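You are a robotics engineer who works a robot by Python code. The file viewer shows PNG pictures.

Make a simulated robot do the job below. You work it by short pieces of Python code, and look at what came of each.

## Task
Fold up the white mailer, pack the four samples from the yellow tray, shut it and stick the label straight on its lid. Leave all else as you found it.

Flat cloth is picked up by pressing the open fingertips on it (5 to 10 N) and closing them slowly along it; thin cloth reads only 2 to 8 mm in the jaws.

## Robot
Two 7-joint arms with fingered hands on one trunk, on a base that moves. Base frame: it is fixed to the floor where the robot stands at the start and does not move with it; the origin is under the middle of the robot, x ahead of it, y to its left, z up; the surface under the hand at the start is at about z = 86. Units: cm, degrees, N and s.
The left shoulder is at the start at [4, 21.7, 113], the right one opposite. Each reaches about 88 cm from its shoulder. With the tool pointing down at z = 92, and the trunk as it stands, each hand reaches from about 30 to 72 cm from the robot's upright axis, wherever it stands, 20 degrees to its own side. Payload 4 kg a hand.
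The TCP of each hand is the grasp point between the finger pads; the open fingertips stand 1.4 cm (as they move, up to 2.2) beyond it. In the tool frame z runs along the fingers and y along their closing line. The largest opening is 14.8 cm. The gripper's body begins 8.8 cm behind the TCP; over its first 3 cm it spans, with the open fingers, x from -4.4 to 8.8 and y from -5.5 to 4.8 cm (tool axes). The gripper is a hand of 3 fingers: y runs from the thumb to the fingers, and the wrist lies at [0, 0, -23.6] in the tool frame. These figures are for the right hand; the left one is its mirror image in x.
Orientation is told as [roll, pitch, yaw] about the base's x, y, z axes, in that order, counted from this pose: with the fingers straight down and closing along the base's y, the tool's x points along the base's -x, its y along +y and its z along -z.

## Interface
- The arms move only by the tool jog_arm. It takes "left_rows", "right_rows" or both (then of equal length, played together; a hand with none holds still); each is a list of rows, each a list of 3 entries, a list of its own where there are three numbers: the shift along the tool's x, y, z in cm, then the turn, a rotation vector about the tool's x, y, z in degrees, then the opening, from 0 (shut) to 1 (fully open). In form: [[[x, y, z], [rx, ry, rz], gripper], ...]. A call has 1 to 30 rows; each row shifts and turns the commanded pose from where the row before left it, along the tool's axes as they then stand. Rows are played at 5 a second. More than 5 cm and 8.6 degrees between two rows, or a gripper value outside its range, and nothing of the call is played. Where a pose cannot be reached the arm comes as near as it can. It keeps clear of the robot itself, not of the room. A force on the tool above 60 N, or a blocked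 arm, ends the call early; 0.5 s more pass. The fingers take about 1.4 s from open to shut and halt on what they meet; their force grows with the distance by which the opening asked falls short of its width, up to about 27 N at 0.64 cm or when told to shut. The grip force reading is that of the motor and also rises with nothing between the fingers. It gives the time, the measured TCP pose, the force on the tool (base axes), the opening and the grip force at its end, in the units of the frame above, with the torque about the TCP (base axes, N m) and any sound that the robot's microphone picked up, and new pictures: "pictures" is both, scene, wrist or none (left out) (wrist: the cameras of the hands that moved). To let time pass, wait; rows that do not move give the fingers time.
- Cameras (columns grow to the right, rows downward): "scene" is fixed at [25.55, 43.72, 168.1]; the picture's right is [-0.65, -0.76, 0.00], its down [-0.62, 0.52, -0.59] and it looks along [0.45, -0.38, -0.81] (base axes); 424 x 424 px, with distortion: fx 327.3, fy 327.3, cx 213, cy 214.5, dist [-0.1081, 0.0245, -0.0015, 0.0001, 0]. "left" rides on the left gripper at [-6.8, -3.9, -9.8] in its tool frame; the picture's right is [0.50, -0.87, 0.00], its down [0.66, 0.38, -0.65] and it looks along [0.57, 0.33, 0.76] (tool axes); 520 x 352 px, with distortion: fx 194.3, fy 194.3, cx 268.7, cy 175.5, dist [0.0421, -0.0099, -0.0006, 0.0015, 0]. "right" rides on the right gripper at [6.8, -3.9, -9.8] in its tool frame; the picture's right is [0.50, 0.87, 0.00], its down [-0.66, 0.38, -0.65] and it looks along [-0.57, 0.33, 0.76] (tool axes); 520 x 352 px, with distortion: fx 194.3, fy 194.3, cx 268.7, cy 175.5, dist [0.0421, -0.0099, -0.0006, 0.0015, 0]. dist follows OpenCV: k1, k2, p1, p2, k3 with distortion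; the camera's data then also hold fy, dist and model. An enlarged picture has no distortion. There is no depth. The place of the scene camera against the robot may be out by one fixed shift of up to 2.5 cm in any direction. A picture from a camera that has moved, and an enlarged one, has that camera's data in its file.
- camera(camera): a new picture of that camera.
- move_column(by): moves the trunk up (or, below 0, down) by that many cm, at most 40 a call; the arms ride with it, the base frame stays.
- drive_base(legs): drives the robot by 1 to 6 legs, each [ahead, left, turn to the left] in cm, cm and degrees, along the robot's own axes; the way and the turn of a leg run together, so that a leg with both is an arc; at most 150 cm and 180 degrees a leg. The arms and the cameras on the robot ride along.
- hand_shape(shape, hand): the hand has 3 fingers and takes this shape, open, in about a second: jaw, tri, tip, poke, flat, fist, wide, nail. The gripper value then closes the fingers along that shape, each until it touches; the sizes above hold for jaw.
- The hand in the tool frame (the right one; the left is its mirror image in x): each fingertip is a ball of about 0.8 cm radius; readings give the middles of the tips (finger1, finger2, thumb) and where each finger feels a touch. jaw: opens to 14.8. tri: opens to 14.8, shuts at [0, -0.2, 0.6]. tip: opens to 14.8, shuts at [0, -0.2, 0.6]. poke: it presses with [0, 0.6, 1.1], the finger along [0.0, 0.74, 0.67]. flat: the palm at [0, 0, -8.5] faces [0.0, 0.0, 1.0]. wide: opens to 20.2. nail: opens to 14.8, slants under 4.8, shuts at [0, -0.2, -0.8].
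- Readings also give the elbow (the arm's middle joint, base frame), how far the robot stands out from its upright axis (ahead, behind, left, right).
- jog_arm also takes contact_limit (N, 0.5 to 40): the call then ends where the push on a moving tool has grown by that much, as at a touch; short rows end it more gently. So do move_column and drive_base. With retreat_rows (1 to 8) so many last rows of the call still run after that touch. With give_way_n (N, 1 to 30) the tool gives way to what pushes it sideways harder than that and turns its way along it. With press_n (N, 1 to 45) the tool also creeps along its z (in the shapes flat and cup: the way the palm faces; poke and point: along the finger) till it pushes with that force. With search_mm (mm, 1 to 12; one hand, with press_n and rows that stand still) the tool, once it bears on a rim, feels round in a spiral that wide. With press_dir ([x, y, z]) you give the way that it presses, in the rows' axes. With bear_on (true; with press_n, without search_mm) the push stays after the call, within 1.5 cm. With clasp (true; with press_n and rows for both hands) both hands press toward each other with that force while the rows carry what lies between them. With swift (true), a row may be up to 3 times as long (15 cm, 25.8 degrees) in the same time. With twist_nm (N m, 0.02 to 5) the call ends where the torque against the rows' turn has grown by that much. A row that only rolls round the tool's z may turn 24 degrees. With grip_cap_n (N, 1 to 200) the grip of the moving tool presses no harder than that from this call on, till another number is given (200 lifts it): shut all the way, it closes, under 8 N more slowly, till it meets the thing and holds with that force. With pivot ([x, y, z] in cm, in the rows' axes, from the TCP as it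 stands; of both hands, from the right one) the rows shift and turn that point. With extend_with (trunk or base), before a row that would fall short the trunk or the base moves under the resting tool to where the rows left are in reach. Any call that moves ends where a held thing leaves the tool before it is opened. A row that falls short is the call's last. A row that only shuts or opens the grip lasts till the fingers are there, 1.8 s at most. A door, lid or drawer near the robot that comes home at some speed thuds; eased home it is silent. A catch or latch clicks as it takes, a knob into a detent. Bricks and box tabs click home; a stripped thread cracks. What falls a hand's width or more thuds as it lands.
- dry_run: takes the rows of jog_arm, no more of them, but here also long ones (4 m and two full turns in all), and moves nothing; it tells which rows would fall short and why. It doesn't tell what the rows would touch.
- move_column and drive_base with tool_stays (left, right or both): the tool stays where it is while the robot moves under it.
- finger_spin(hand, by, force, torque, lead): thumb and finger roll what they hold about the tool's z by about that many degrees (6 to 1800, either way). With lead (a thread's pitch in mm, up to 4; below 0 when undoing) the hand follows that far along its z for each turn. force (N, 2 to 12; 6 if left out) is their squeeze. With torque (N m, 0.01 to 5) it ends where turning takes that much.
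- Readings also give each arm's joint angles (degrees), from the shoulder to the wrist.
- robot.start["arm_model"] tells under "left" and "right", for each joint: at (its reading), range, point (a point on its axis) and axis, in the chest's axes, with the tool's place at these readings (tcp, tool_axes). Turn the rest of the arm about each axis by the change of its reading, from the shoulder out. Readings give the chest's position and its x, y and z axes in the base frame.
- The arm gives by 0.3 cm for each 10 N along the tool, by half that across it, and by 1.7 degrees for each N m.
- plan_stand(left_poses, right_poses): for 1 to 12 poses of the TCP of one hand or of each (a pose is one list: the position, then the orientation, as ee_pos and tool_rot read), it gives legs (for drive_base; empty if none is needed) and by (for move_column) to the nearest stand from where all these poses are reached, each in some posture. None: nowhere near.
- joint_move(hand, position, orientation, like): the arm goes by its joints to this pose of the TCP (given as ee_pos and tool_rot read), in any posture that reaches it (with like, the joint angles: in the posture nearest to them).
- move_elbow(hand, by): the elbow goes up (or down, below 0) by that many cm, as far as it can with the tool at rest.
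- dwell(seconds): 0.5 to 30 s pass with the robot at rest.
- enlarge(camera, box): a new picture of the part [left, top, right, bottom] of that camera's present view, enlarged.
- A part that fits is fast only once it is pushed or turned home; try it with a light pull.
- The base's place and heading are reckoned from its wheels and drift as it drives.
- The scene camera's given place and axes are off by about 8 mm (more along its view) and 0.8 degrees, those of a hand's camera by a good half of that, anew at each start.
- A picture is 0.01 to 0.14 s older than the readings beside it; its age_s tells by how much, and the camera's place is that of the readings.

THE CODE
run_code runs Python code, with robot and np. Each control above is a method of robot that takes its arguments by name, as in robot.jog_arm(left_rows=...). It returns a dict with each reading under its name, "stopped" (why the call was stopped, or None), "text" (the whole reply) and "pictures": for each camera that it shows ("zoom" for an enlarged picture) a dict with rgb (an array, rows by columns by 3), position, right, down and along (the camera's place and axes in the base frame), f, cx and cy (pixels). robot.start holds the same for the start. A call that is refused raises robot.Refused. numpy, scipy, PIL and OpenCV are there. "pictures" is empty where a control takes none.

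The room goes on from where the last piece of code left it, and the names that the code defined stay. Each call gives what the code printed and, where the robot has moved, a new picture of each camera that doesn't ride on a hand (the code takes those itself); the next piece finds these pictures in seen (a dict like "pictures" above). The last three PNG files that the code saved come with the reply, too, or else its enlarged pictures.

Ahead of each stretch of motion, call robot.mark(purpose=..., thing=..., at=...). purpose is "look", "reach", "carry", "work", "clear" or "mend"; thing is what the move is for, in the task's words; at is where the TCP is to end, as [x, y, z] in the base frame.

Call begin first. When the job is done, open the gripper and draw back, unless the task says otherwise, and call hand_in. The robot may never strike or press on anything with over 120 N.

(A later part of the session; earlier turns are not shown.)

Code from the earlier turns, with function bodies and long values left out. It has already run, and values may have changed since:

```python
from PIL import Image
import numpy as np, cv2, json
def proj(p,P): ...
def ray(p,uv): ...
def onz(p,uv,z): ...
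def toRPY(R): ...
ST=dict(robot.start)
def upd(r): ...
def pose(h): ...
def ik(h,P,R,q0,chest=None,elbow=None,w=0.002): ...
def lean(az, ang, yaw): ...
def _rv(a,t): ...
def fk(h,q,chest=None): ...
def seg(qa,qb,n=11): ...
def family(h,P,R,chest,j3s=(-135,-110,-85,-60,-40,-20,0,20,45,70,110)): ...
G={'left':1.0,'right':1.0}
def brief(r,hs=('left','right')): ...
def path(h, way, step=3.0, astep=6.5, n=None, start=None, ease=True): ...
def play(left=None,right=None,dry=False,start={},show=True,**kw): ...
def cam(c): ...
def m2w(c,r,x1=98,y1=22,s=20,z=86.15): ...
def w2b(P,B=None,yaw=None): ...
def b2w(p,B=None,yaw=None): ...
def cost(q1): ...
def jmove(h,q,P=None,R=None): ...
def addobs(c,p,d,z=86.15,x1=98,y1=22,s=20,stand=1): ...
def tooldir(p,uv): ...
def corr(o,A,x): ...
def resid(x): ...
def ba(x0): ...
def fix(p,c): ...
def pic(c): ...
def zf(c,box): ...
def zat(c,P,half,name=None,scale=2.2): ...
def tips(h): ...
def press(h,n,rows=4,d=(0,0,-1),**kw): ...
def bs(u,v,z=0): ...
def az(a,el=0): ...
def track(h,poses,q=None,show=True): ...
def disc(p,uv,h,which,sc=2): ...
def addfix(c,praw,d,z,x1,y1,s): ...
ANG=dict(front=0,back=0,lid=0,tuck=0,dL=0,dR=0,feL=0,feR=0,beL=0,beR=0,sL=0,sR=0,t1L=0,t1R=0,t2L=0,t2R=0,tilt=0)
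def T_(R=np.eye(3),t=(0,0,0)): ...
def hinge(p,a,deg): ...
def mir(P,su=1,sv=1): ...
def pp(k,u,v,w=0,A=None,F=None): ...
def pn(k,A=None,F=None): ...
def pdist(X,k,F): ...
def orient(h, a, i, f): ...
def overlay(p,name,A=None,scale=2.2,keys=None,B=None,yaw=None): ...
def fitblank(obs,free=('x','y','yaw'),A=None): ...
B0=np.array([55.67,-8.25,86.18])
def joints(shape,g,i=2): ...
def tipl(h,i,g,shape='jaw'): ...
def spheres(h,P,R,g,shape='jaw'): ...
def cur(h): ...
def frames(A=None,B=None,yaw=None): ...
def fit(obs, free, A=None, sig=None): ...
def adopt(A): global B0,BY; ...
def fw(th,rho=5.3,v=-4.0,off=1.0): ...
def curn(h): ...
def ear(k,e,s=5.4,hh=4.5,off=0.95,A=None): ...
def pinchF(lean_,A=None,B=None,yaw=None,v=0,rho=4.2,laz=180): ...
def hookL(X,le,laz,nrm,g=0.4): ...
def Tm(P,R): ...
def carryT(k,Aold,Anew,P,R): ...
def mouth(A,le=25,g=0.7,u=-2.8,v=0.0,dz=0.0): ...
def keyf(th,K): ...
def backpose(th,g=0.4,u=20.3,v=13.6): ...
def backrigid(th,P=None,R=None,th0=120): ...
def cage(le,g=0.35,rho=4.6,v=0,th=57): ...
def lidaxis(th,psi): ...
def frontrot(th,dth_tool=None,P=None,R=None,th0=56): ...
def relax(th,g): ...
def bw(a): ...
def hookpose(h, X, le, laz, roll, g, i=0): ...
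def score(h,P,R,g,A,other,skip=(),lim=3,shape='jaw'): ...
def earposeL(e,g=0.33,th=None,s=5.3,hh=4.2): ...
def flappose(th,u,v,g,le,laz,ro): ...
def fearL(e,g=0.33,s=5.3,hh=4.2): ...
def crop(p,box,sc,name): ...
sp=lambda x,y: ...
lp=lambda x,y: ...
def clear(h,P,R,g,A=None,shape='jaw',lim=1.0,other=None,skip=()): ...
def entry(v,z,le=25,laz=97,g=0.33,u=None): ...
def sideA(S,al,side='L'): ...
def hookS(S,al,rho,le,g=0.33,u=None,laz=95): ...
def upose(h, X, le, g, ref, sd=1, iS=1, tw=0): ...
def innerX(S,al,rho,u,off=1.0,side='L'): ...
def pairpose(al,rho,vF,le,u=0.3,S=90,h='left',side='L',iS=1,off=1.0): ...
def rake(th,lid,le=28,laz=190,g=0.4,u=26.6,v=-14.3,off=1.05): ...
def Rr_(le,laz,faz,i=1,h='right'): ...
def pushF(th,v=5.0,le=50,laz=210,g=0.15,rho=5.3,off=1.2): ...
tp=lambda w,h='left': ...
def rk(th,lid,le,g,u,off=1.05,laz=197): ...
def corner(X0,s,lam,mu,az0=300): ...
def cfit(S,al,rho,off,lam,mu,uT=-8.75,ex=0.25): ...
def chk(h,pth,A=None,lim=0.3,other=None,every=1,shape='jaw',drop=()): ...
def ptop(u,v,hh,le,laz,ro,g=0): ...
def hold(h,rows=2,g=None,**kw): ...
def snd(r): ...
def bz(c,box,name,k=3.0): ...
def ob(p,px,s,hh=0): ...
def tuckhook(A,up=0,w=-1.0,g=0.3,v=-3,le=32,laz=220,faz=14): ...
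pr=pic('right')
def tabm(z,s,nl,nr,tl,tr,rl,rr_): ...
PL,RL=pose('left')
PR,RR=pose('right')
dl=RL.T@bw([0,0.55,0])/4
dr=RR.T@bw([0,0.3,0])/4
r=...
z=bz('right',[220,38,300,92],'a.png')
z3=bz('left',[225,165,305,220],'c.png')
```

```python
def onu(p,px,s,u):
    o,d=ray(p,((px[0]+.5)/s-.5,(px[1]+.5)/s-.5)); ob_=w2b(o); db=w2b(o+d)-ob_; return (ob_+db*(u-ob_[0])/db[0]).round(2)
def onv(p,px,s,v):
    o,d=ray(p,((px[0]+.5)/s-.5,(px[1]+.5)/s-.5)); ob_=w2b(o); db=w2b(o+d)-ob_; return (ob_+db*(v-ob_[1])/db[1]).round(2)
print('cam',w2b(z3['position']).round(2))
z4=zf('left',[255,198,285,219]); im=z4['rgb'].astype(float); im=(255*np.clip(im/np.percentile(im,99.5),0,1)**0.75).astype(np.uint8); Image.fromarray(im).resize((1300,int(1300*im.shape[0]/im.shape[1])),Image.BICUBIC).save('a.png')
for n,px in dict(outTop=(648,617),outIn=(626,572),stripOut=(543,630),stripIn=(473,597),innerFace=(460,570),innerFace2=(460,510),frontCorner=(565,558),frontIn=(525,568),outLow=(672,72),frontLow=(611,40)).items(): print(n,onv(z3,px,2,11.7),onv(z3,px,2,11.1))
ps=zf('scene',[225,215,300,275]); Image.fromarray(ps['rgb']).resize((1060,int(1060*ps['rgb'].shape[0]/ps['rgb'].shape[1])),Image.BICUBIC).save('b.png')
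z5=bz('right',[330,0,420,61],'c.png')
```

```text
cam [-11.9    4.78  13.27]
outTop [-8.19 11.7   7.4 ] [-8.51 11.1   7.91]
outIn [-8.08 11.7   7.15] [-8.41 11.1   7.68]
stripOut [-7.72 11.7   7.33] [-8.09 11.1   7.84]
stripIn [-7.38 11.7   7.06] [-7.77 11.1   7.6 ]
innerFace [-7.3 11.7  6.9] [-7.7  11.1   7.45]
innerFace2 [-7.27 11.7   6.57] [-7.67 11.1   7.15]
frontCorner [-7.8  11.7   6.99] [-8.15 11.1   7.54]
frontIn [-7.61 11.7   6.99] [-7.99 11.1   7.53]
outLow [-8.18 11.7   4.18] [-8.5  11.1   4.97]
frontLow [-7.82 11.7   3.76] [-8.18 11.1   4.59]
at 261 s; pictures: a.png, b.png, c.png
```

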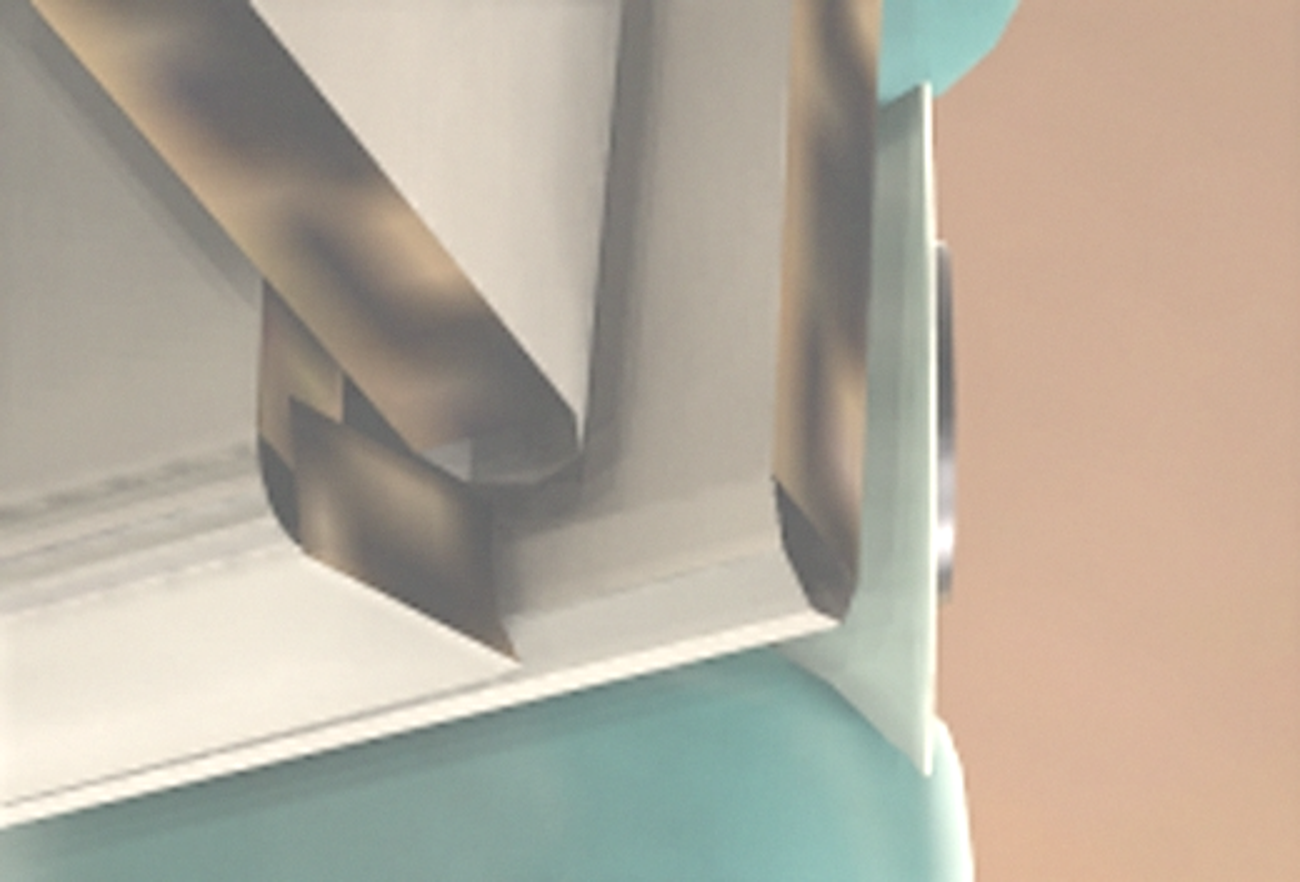

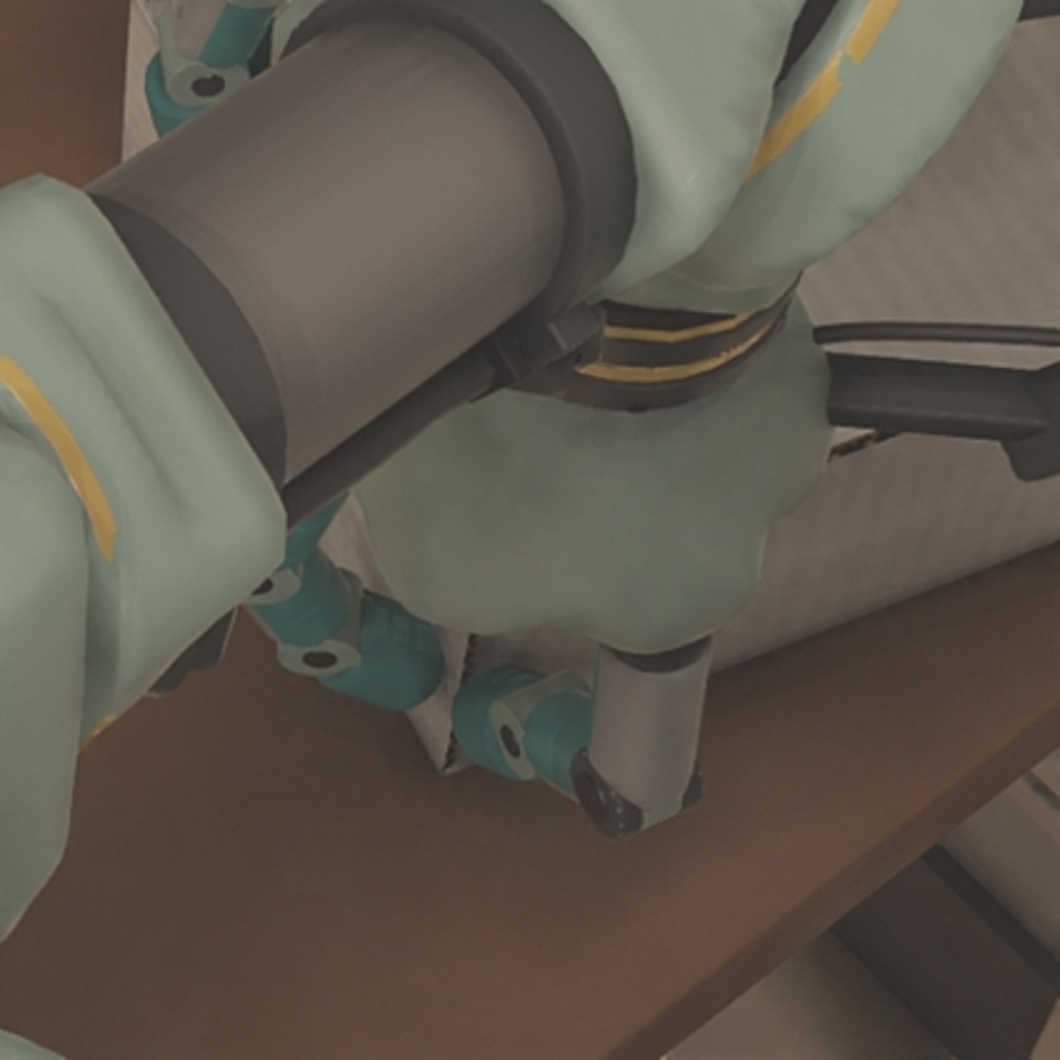

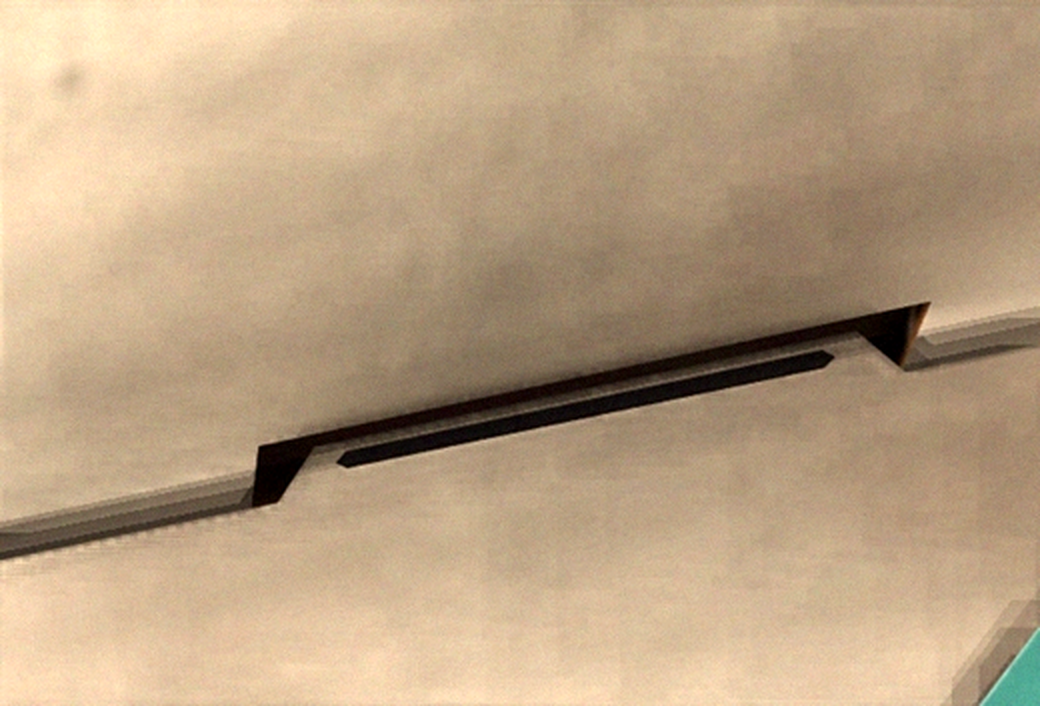

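```python
PR,RR=pose('right'); dr=RR.T@bw([0,-0.03,-0.2])
r=upd(robot.jog_arm(right_rows=[[dr.round(3).tolist(),[0,0,0],0]]*5,contact_limit=16)); brief(r); print(snd(r),ST['right_fingertips'],w2b(pose('right')[0]))
z=bz('right',[220,38,300,92],'a.png'); z3=bz('left',[225,165,305,220],'c.png')
```

```text
t 262.9 stopped: None
  left [49.7, 5.92, 89.94] [4.3, 0.3, -104.4] F [-1.7, -6.5, 10.1] gap 2.1 grip 27.1 q [76.0, 7.1, -102.4, 82.5, -132.0, 87.2, -134.6] elbow [42.38, 32.66, 121.41]
  right [59.81, 2.58, 94.4] [21.2, -35.0, 18.3] F [4.3, -1.6, 52.4] gap 0.08 grip 26.5 q [32.4, -12.5, 9.5, 87.2, 158.1, 120.8, 19.9] elbow [25.26, -3.25, 102.39]
  > left_touch: [[-0.44, 0.73, 0.59], [0.55, 0.6, 0.3], [0.0, -0.48, 0.17]]
  > right_touch: [-, -, [0.17, -0.07, 0.47]]
  > right joints allow a turn about the tool's z of: [0.0, -190.0]
  > stops so far: 3
[] [[0.31, 0.87, 0.5], [-0.59, 0.69, 0.6], [-0.05, 0.07, 0.05]] [ 3.37 11.12  8.22]
at 263 s; pictures: scene, a.png, c.png
```

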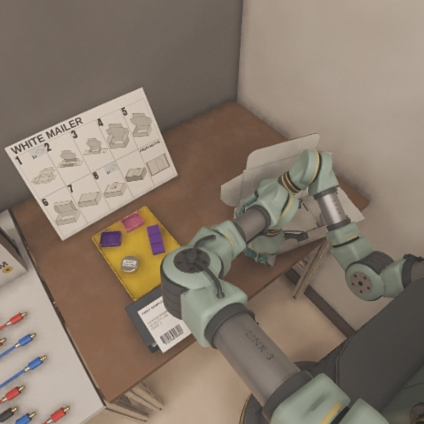

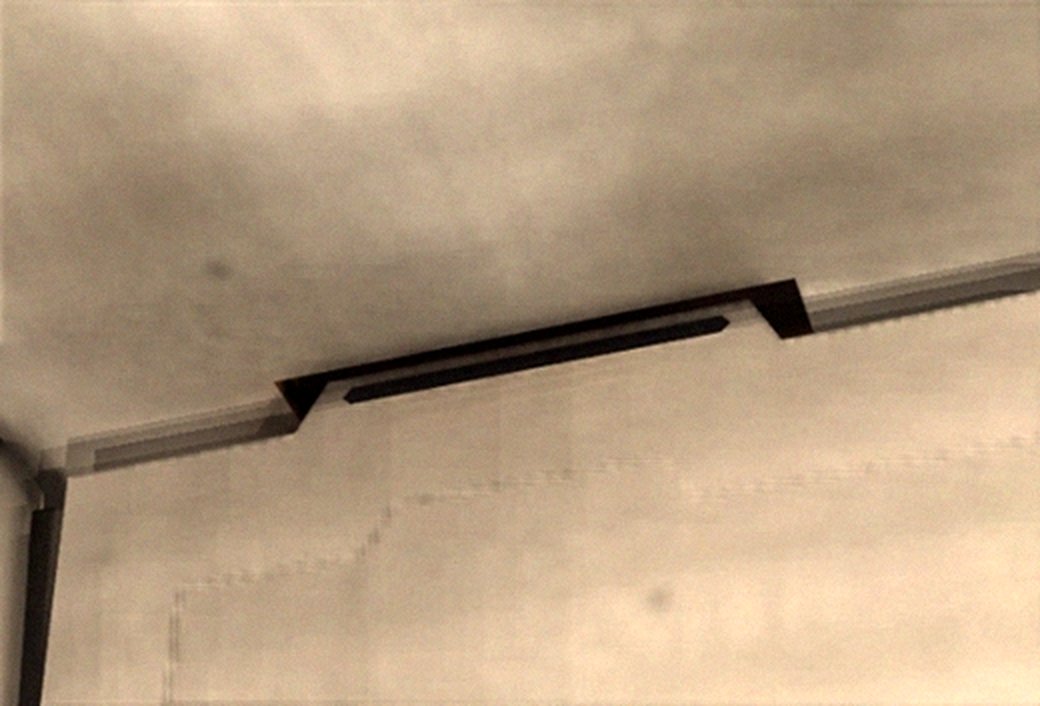

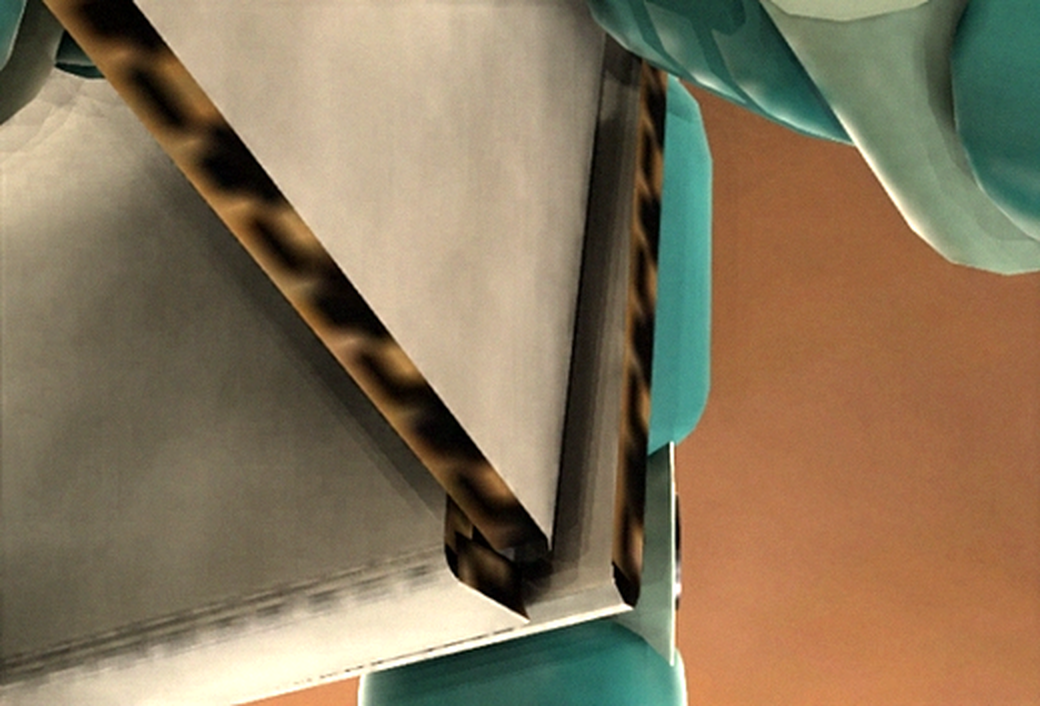

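```python
def rect(p,ur,vr,s,hh=0):
    U,V=np.meshgrid(np.arange(ur[0],ur[1],1/s),np.arange(vr[1],vr[0],-1/s)); X=b2w(np.c_[U.ravel(),V.ravel(),np.full(U.size,hh)])
    uv=proj(p,X).astype(np.float32); return cv2.remap(p['rgb'],uv[:,0].reshape(U.shape),uv[:,1].reshape(U.shape),cv2.INTER_CUBIC)
def avgz(c,box,n=4):
    zs=[zf(c,box) for _ in range(n)]; z=dict(zs[0]); z['rgb']=np.mean([q['rgb'] for q in zs],0).astype(np.float32); return z
za=avgz('right',[228,45,292,88]); zb=avgz('right',[345,8,425,62])
ia=rect(za,(1.8,6.1),(10.7,11.7),300); ib=rect(zb,(-6.3,-2.0),(10.7,11.7),300)
im=np.vstack([ia,ib]); lo,hi=np.percentile(im,[0.5,99]); im=np.clip((im-lo)/(hi-lo),0,1)**0.7*255
Image.fromarray(im.astype(np.uint8)).save('a.png'); print(w2b(za['position']))
pl=pic('left'); overlay(pl,'b.png')
```

```text
[-1.15 -1.25 10.69]
at 263 s; pictures: a.png, b.png
```

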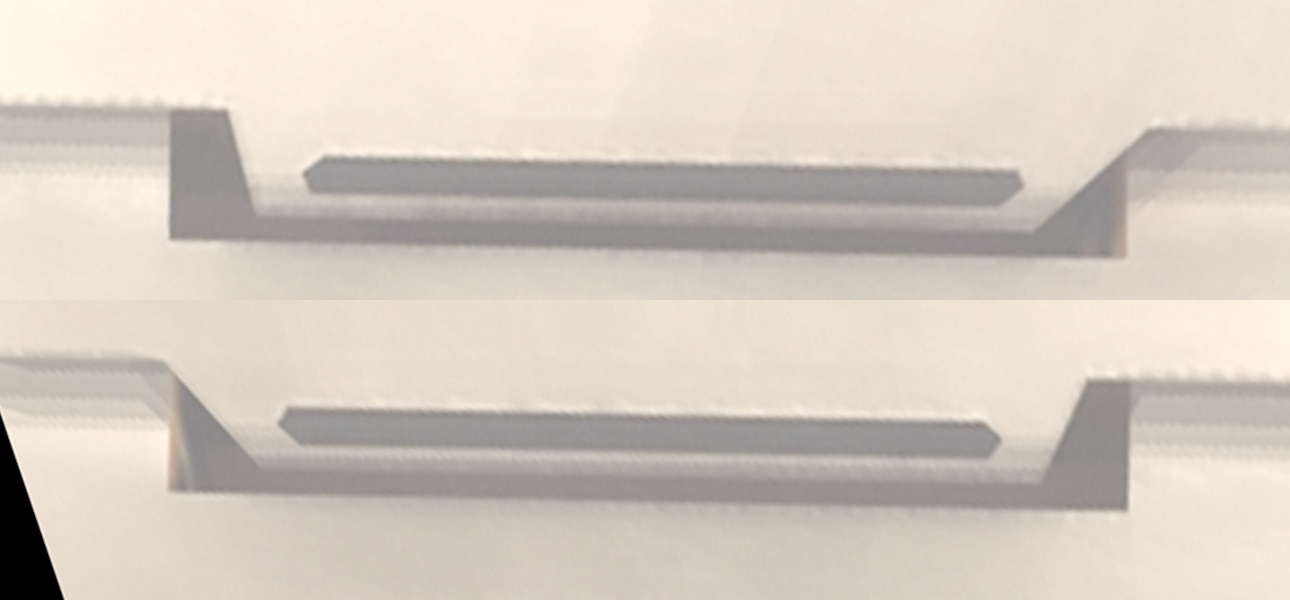

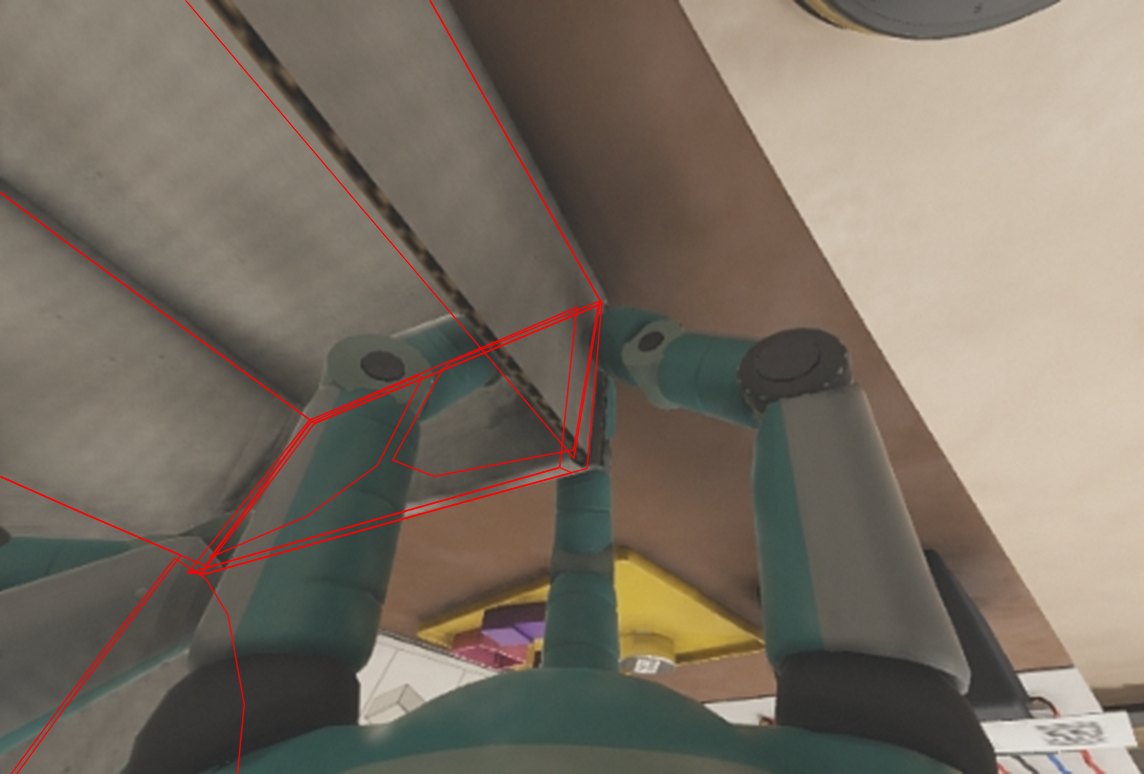

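```python
PL,RL=pose('left'); dl=RL.T@bw([0,-0.25,0])/2
r=upd(robot.jog_arm(left_rows=[[dl.round(3).tolist(),[0,0,0],0]]*2+[[[0,0,0],[0,0,0],0]]*3,grip_cap_n=5)); brief(r); print(snd(r),w2b(pose('right')[0]))
def tabs(name='a.png'):
    za=zat('right',b2w([4,11.1,0]),64) if 0 else avgz('right',[228,45,292,88],2); zb=avgz('right',[345,8,425,62],2)
    im=np.vstack([rect(za,(1.8,6.1),(10.6,11.8),300),rect(zb,(-6.3,-2.0),(10.6,11.8),300)]); lo,hi=np.percentile(im,[0.5,99]); im=np.clip((im-lo)/(hi-lo),0,1)**0.7*255
    Image.fromarray(im.astype(np.uint8)).save(name); print(w2b(za['position']))
tabs(); z3=bz('left',[225,165,305,220],'c.png')
```

```text
t 264.8 stopped: stopped in row 5 (left hand): the held thing left the tool; the commanded pose is now the measured one
  left [50.09, 5.88, 89.62] [3.7, 0.6, -104.2] F [-0.3, -1.2, 2.4] gap 2.13 grip 5.4 q [76.1, 6.7, -102.7, 82.5, -132.0, 87.7, -134.1] elbow [42.72, 32.04, 121.43]
  right [60.35, 2.64, 94.5] [21.3, -34.9, 18.3] F [-1.0, 2.2, 8.8] gap 0.0 grip 27.0 q [32.5, -12.5, 9.4, 88.3, 157.6, 122.0, 19.5] elbow [25.26, -3.25, 102.39]
  > left_mean force: [0.1, -1.57, 6.97]
  > left_touch: [[-0.37, 0.5, 0.29], [0.5, 0.51, 0.19], -]
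  > right_mean force: [3.5, -2.42, 52.51]
  > left joints allow a turn about the tool's z of: [50.0, -330.0]
  > stops so far: 3
  > stopped in row 5 (left hand): the held thing left the tool; the commanded pose is now the measured one
[] [ 3.87 11.34  8.32]
[-0.85 -1.01 10.89]
at 266 s; pictures: scene, a.png, c.png
```

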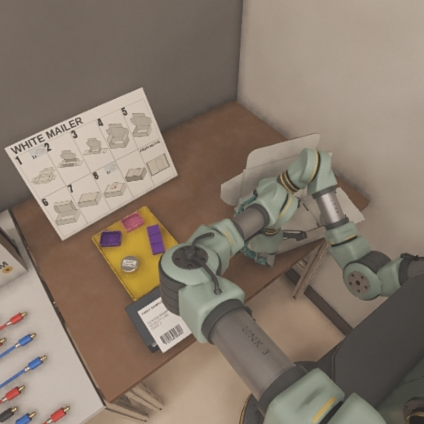

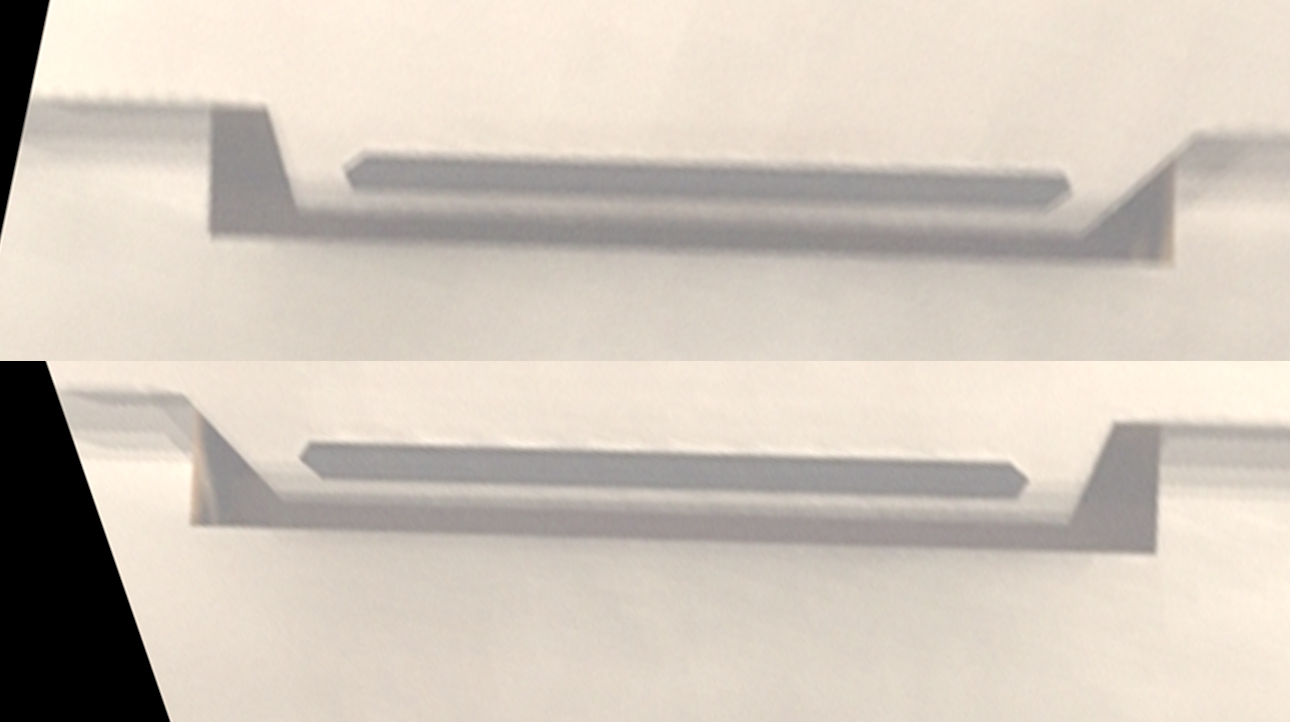

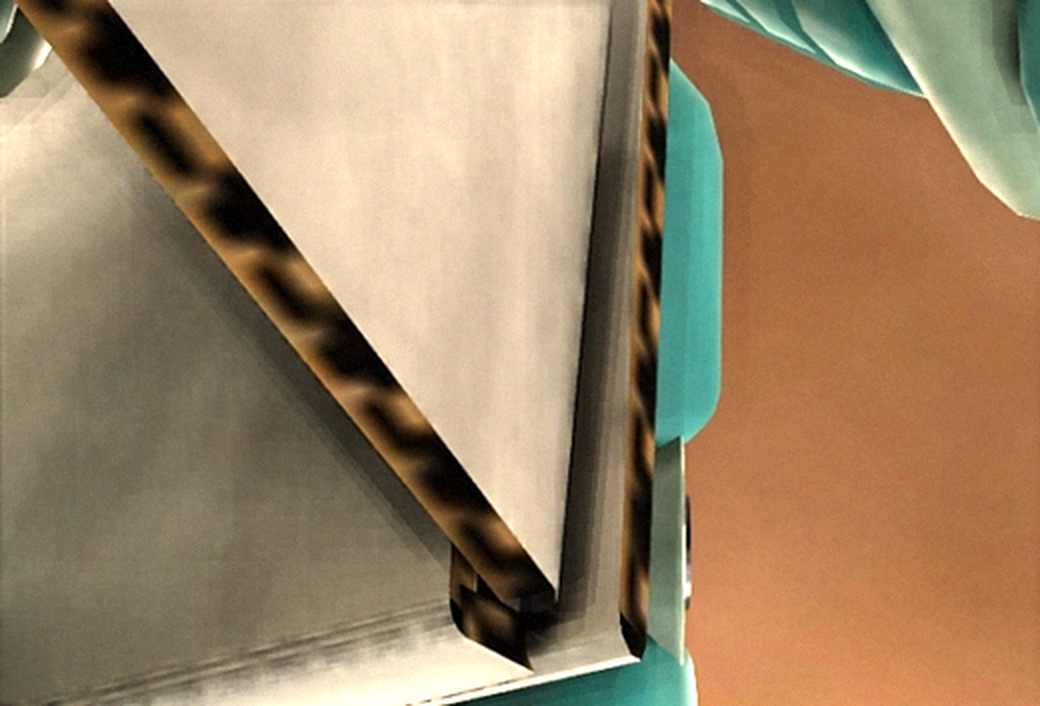

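```python
robot.mark(purpose='work',thing='white mailer: check that the left tabs hold',at=(pose('right')[0]+[0,0,1]).round(1).tolist())
PR,RR=pose('right'); dr=RR.T@bw([0,-0.1,0.45])
r=upd(robot.jog_arm(right_rows=[[dr.round(3).tolist(),[0,0,0],0]]*3+[[[0,0,0],[0,0,0],0]]*2,left_rows=[[[0,0,0],[0,0,0],g] for g in(0.15,0.17,0.19,0.19,0.19)])); G['left']=0.19
brief(r); print(snd(r),w2b(pose('right')[0]),ST['left_fingertips'])
pr=pic('right'); overlay(pr,'b.png'); z=bz('right',[220,30,300,84],'a.png'); z3=bz('left',[225,165,305,220],'c.png')
```

```text
t 268.4 stopped: None
  left [50.04, 6.04, 89.37] [3.9, 0.9, -104.2] F [0.5, 0.2, -0.8] gap 2.79 grip 0.1 q [76.1, 6.8, -102.8, 83.0, -132.4, 87.7, -133.6] elbow [42.58, 32.26, 121.69]
  right [59.89, 2.32, 95.64] [21.3, -34.9, 18.3] F [-0.1, 0.2, -0.5] gap 0.0 grip 27.1 q [32.5, -11.8, 8.4, 90.4, 156.8, 124.8, 19.6] elbow [25.52, -3.59, 102.35]
  > left_mean force: [-0.13, -0.25, 0.9]
  > left_touch: [[-1.32, 1.21, 0.94], [1.33, 0.96, 0.59], -]
  > right_mean force: [-0.09, 0.13, 0.1]
  > left joints allow a turn about the tool's z of: [50.0, -330.0]
  > right joints allow a turn about the tool's z of: [20.0, -200.0]
  > stops so far: 3
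[] [ 3.52 10.89  9.46] [[-1.9, 1.13, 0.64], [1.99, 1.14, 0.64], [-0.04, -2.19, 0.59]]
at 268 s; pictures: scene, b.png, a.png, c.png
```

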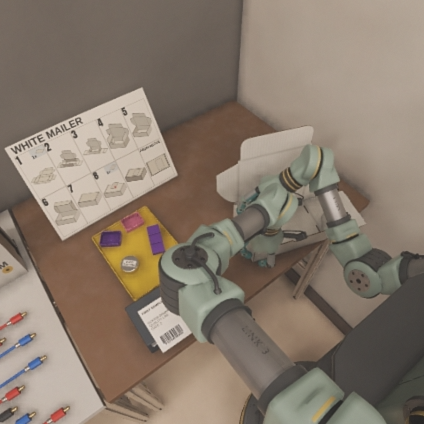

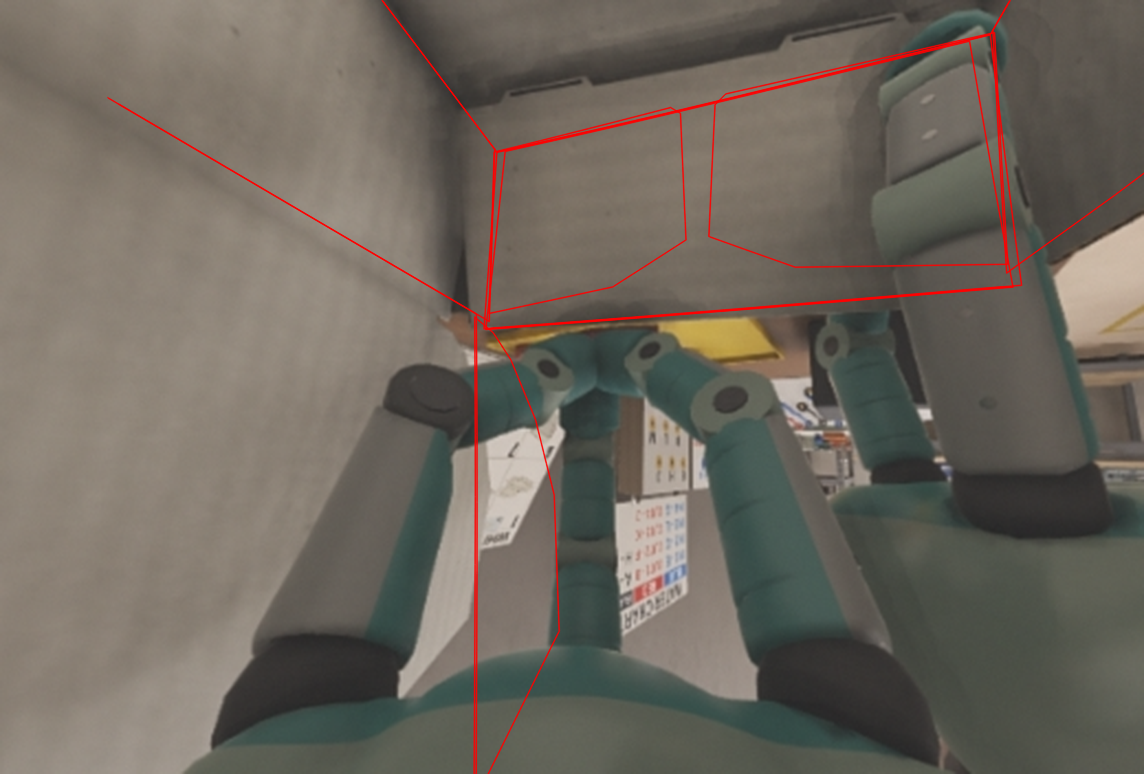

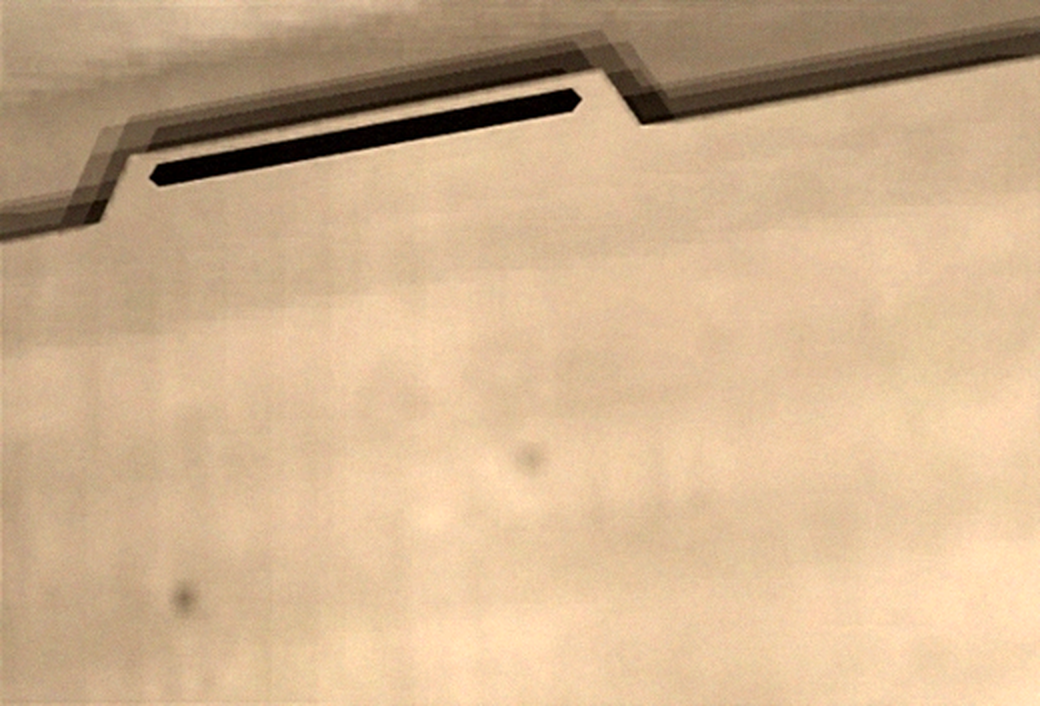

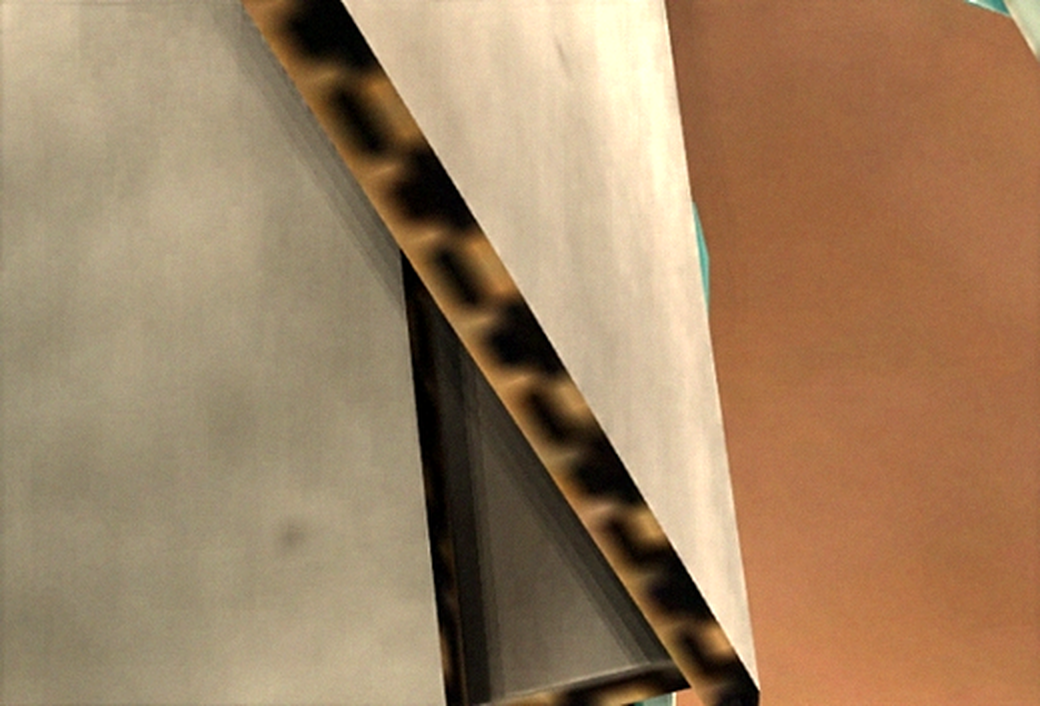

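```python
ANG.update(front=82,back=82,lid=5,sL=88,t1L=60,t2L=100)
pl=pic('left'); overlay(pl,'a.png'); overlay(pr,'b.png')
ps=zf('scene',[170,80,370,280]); overlay(ps,'c.png')
P,R=pose('left'); print(w2b(np.array([P+R@np.array(t) for t in ST['left_fingertips']])).round(2))
```

```text
[[-5.72  9.71  2.6 ]
 [-5.91 13.6   2.66]
 [-9.13 11.4   2.45]]
at 268 s; pictures: a.png, b.png, c.png
```

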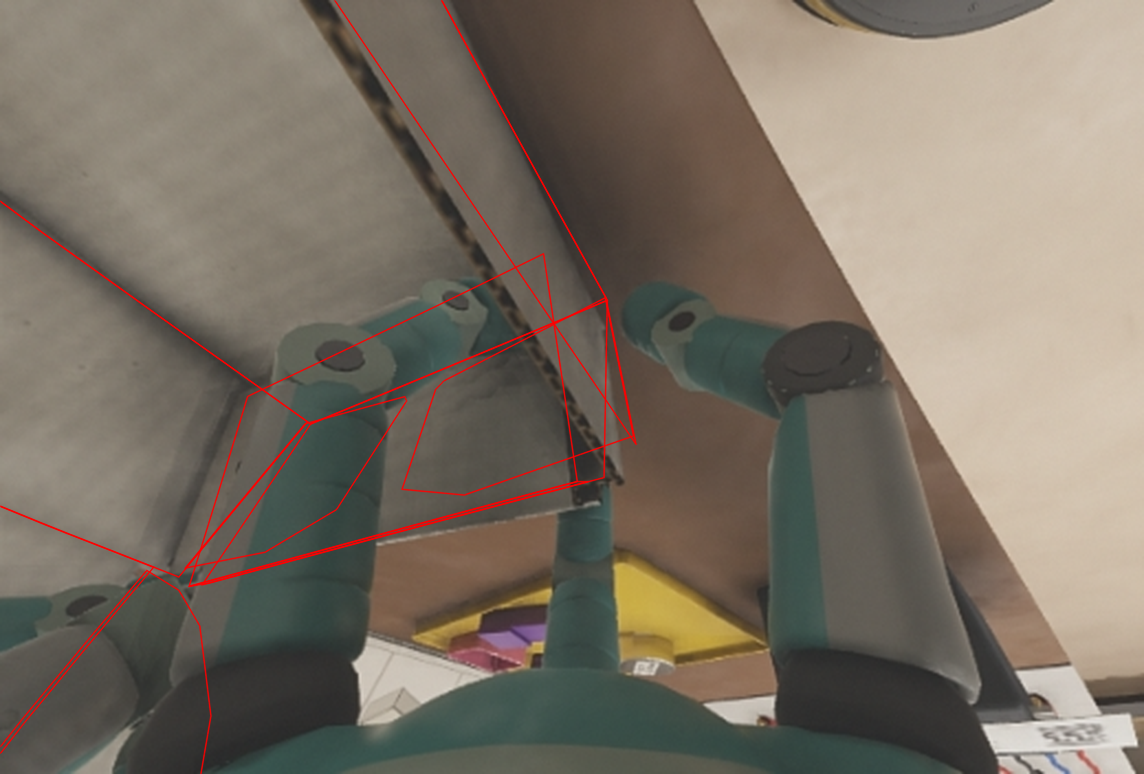

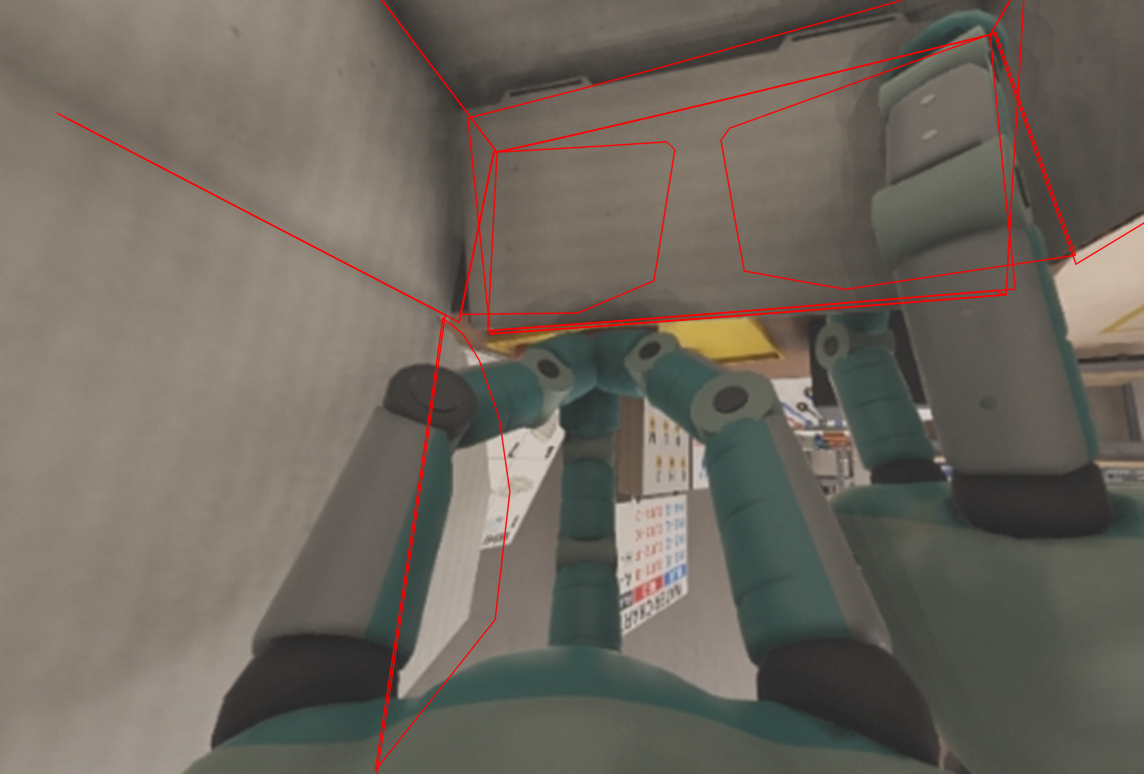

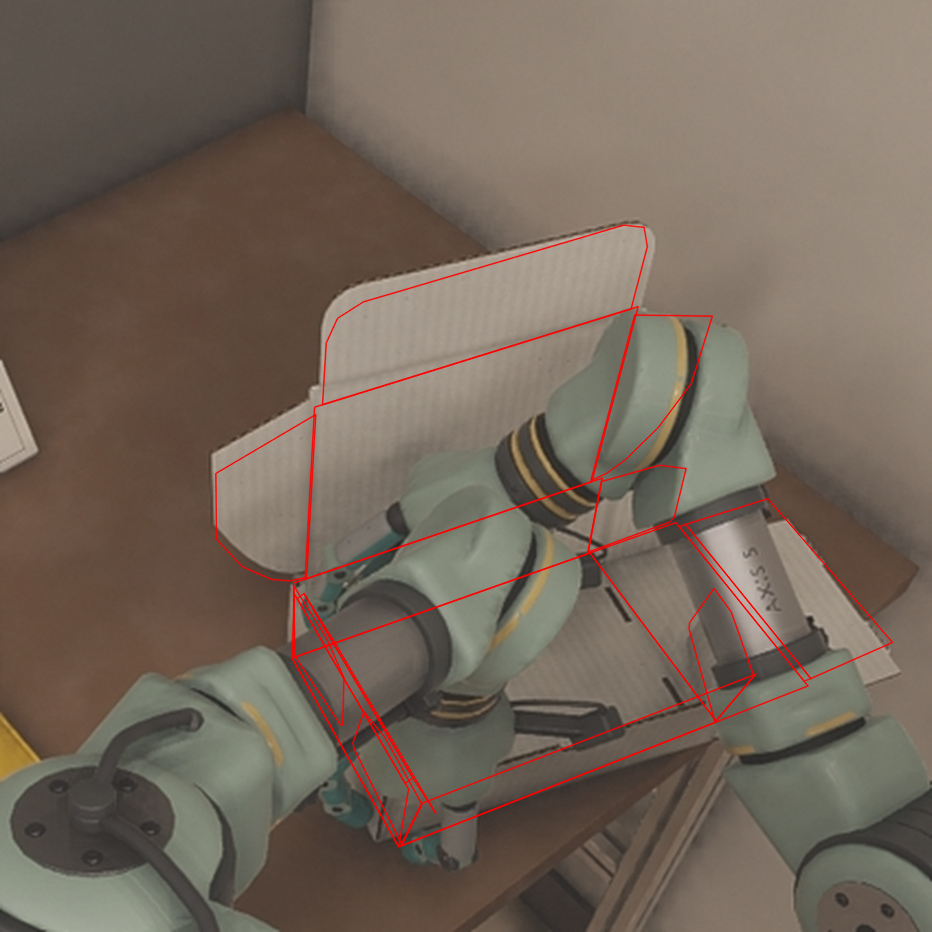

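```python
obs=[(ps,2.2,'iR',(-7.1,-26.65),(901,674)),(ps,2.2,'iR',(7.1,-26.65),(787,521)),(ps,2.2,'base',(4.06,-11.25),(617,604)),(ps,2.2,'base',(-4.06,-11.25),(672,690)),(ps,2.2,'dL',(27.02,16.95),(211,453)),(ps,2.2,'tuck',((36.4,-8),(36.4,8)),(480,252)),
(pl,2.2,'front',(-14.8,11.67),(620,481)),(pl,2.2,'front',((-14.8,11),(-14.8,-11)),(320,0)),(pl,2.2,'base',((-7.8,11),(-7.8,-11)),(448,0)),(pl,2.2,'sL',(-7.38,19.1),(598,500)),
(pr,2.2,'iL',(7.1,26.65),(465,110)),(pr,2.2,'iL',((7.1,26.65),(-7.1,26.65)),(700,62)),(pr,2.2,'iL',(7.38,19.65),(470,325)),(pr,2.2,'iL',((7.38,19.65),(-7.38,19.65)),(800,313)),(pr,2.2,'back',(14.9,11.63),(452,317))]
A=fit(obs,['dx','dy','dyaw','back','lid','front','sL','t2L'])
overlay(pl,'a.png',A=A); overlay(pr,'b.png',A=A); overlay(ps,'c.png',A=A)
```

```text
{'dx': (-0.22, 0.0), 'dy': (0.55, 0.0), 'dyaw': (-4.0, 0.1), 'back': (83.95, 1.1), 'lid': (-1.84, 1.6), 'front': (84.97, 0.7), 'sL': (91.02, 0.8), 't2L': (100.31, 1.3)} max err 0.47
at 268 s; pictures: a.png, b.png, c.png
```

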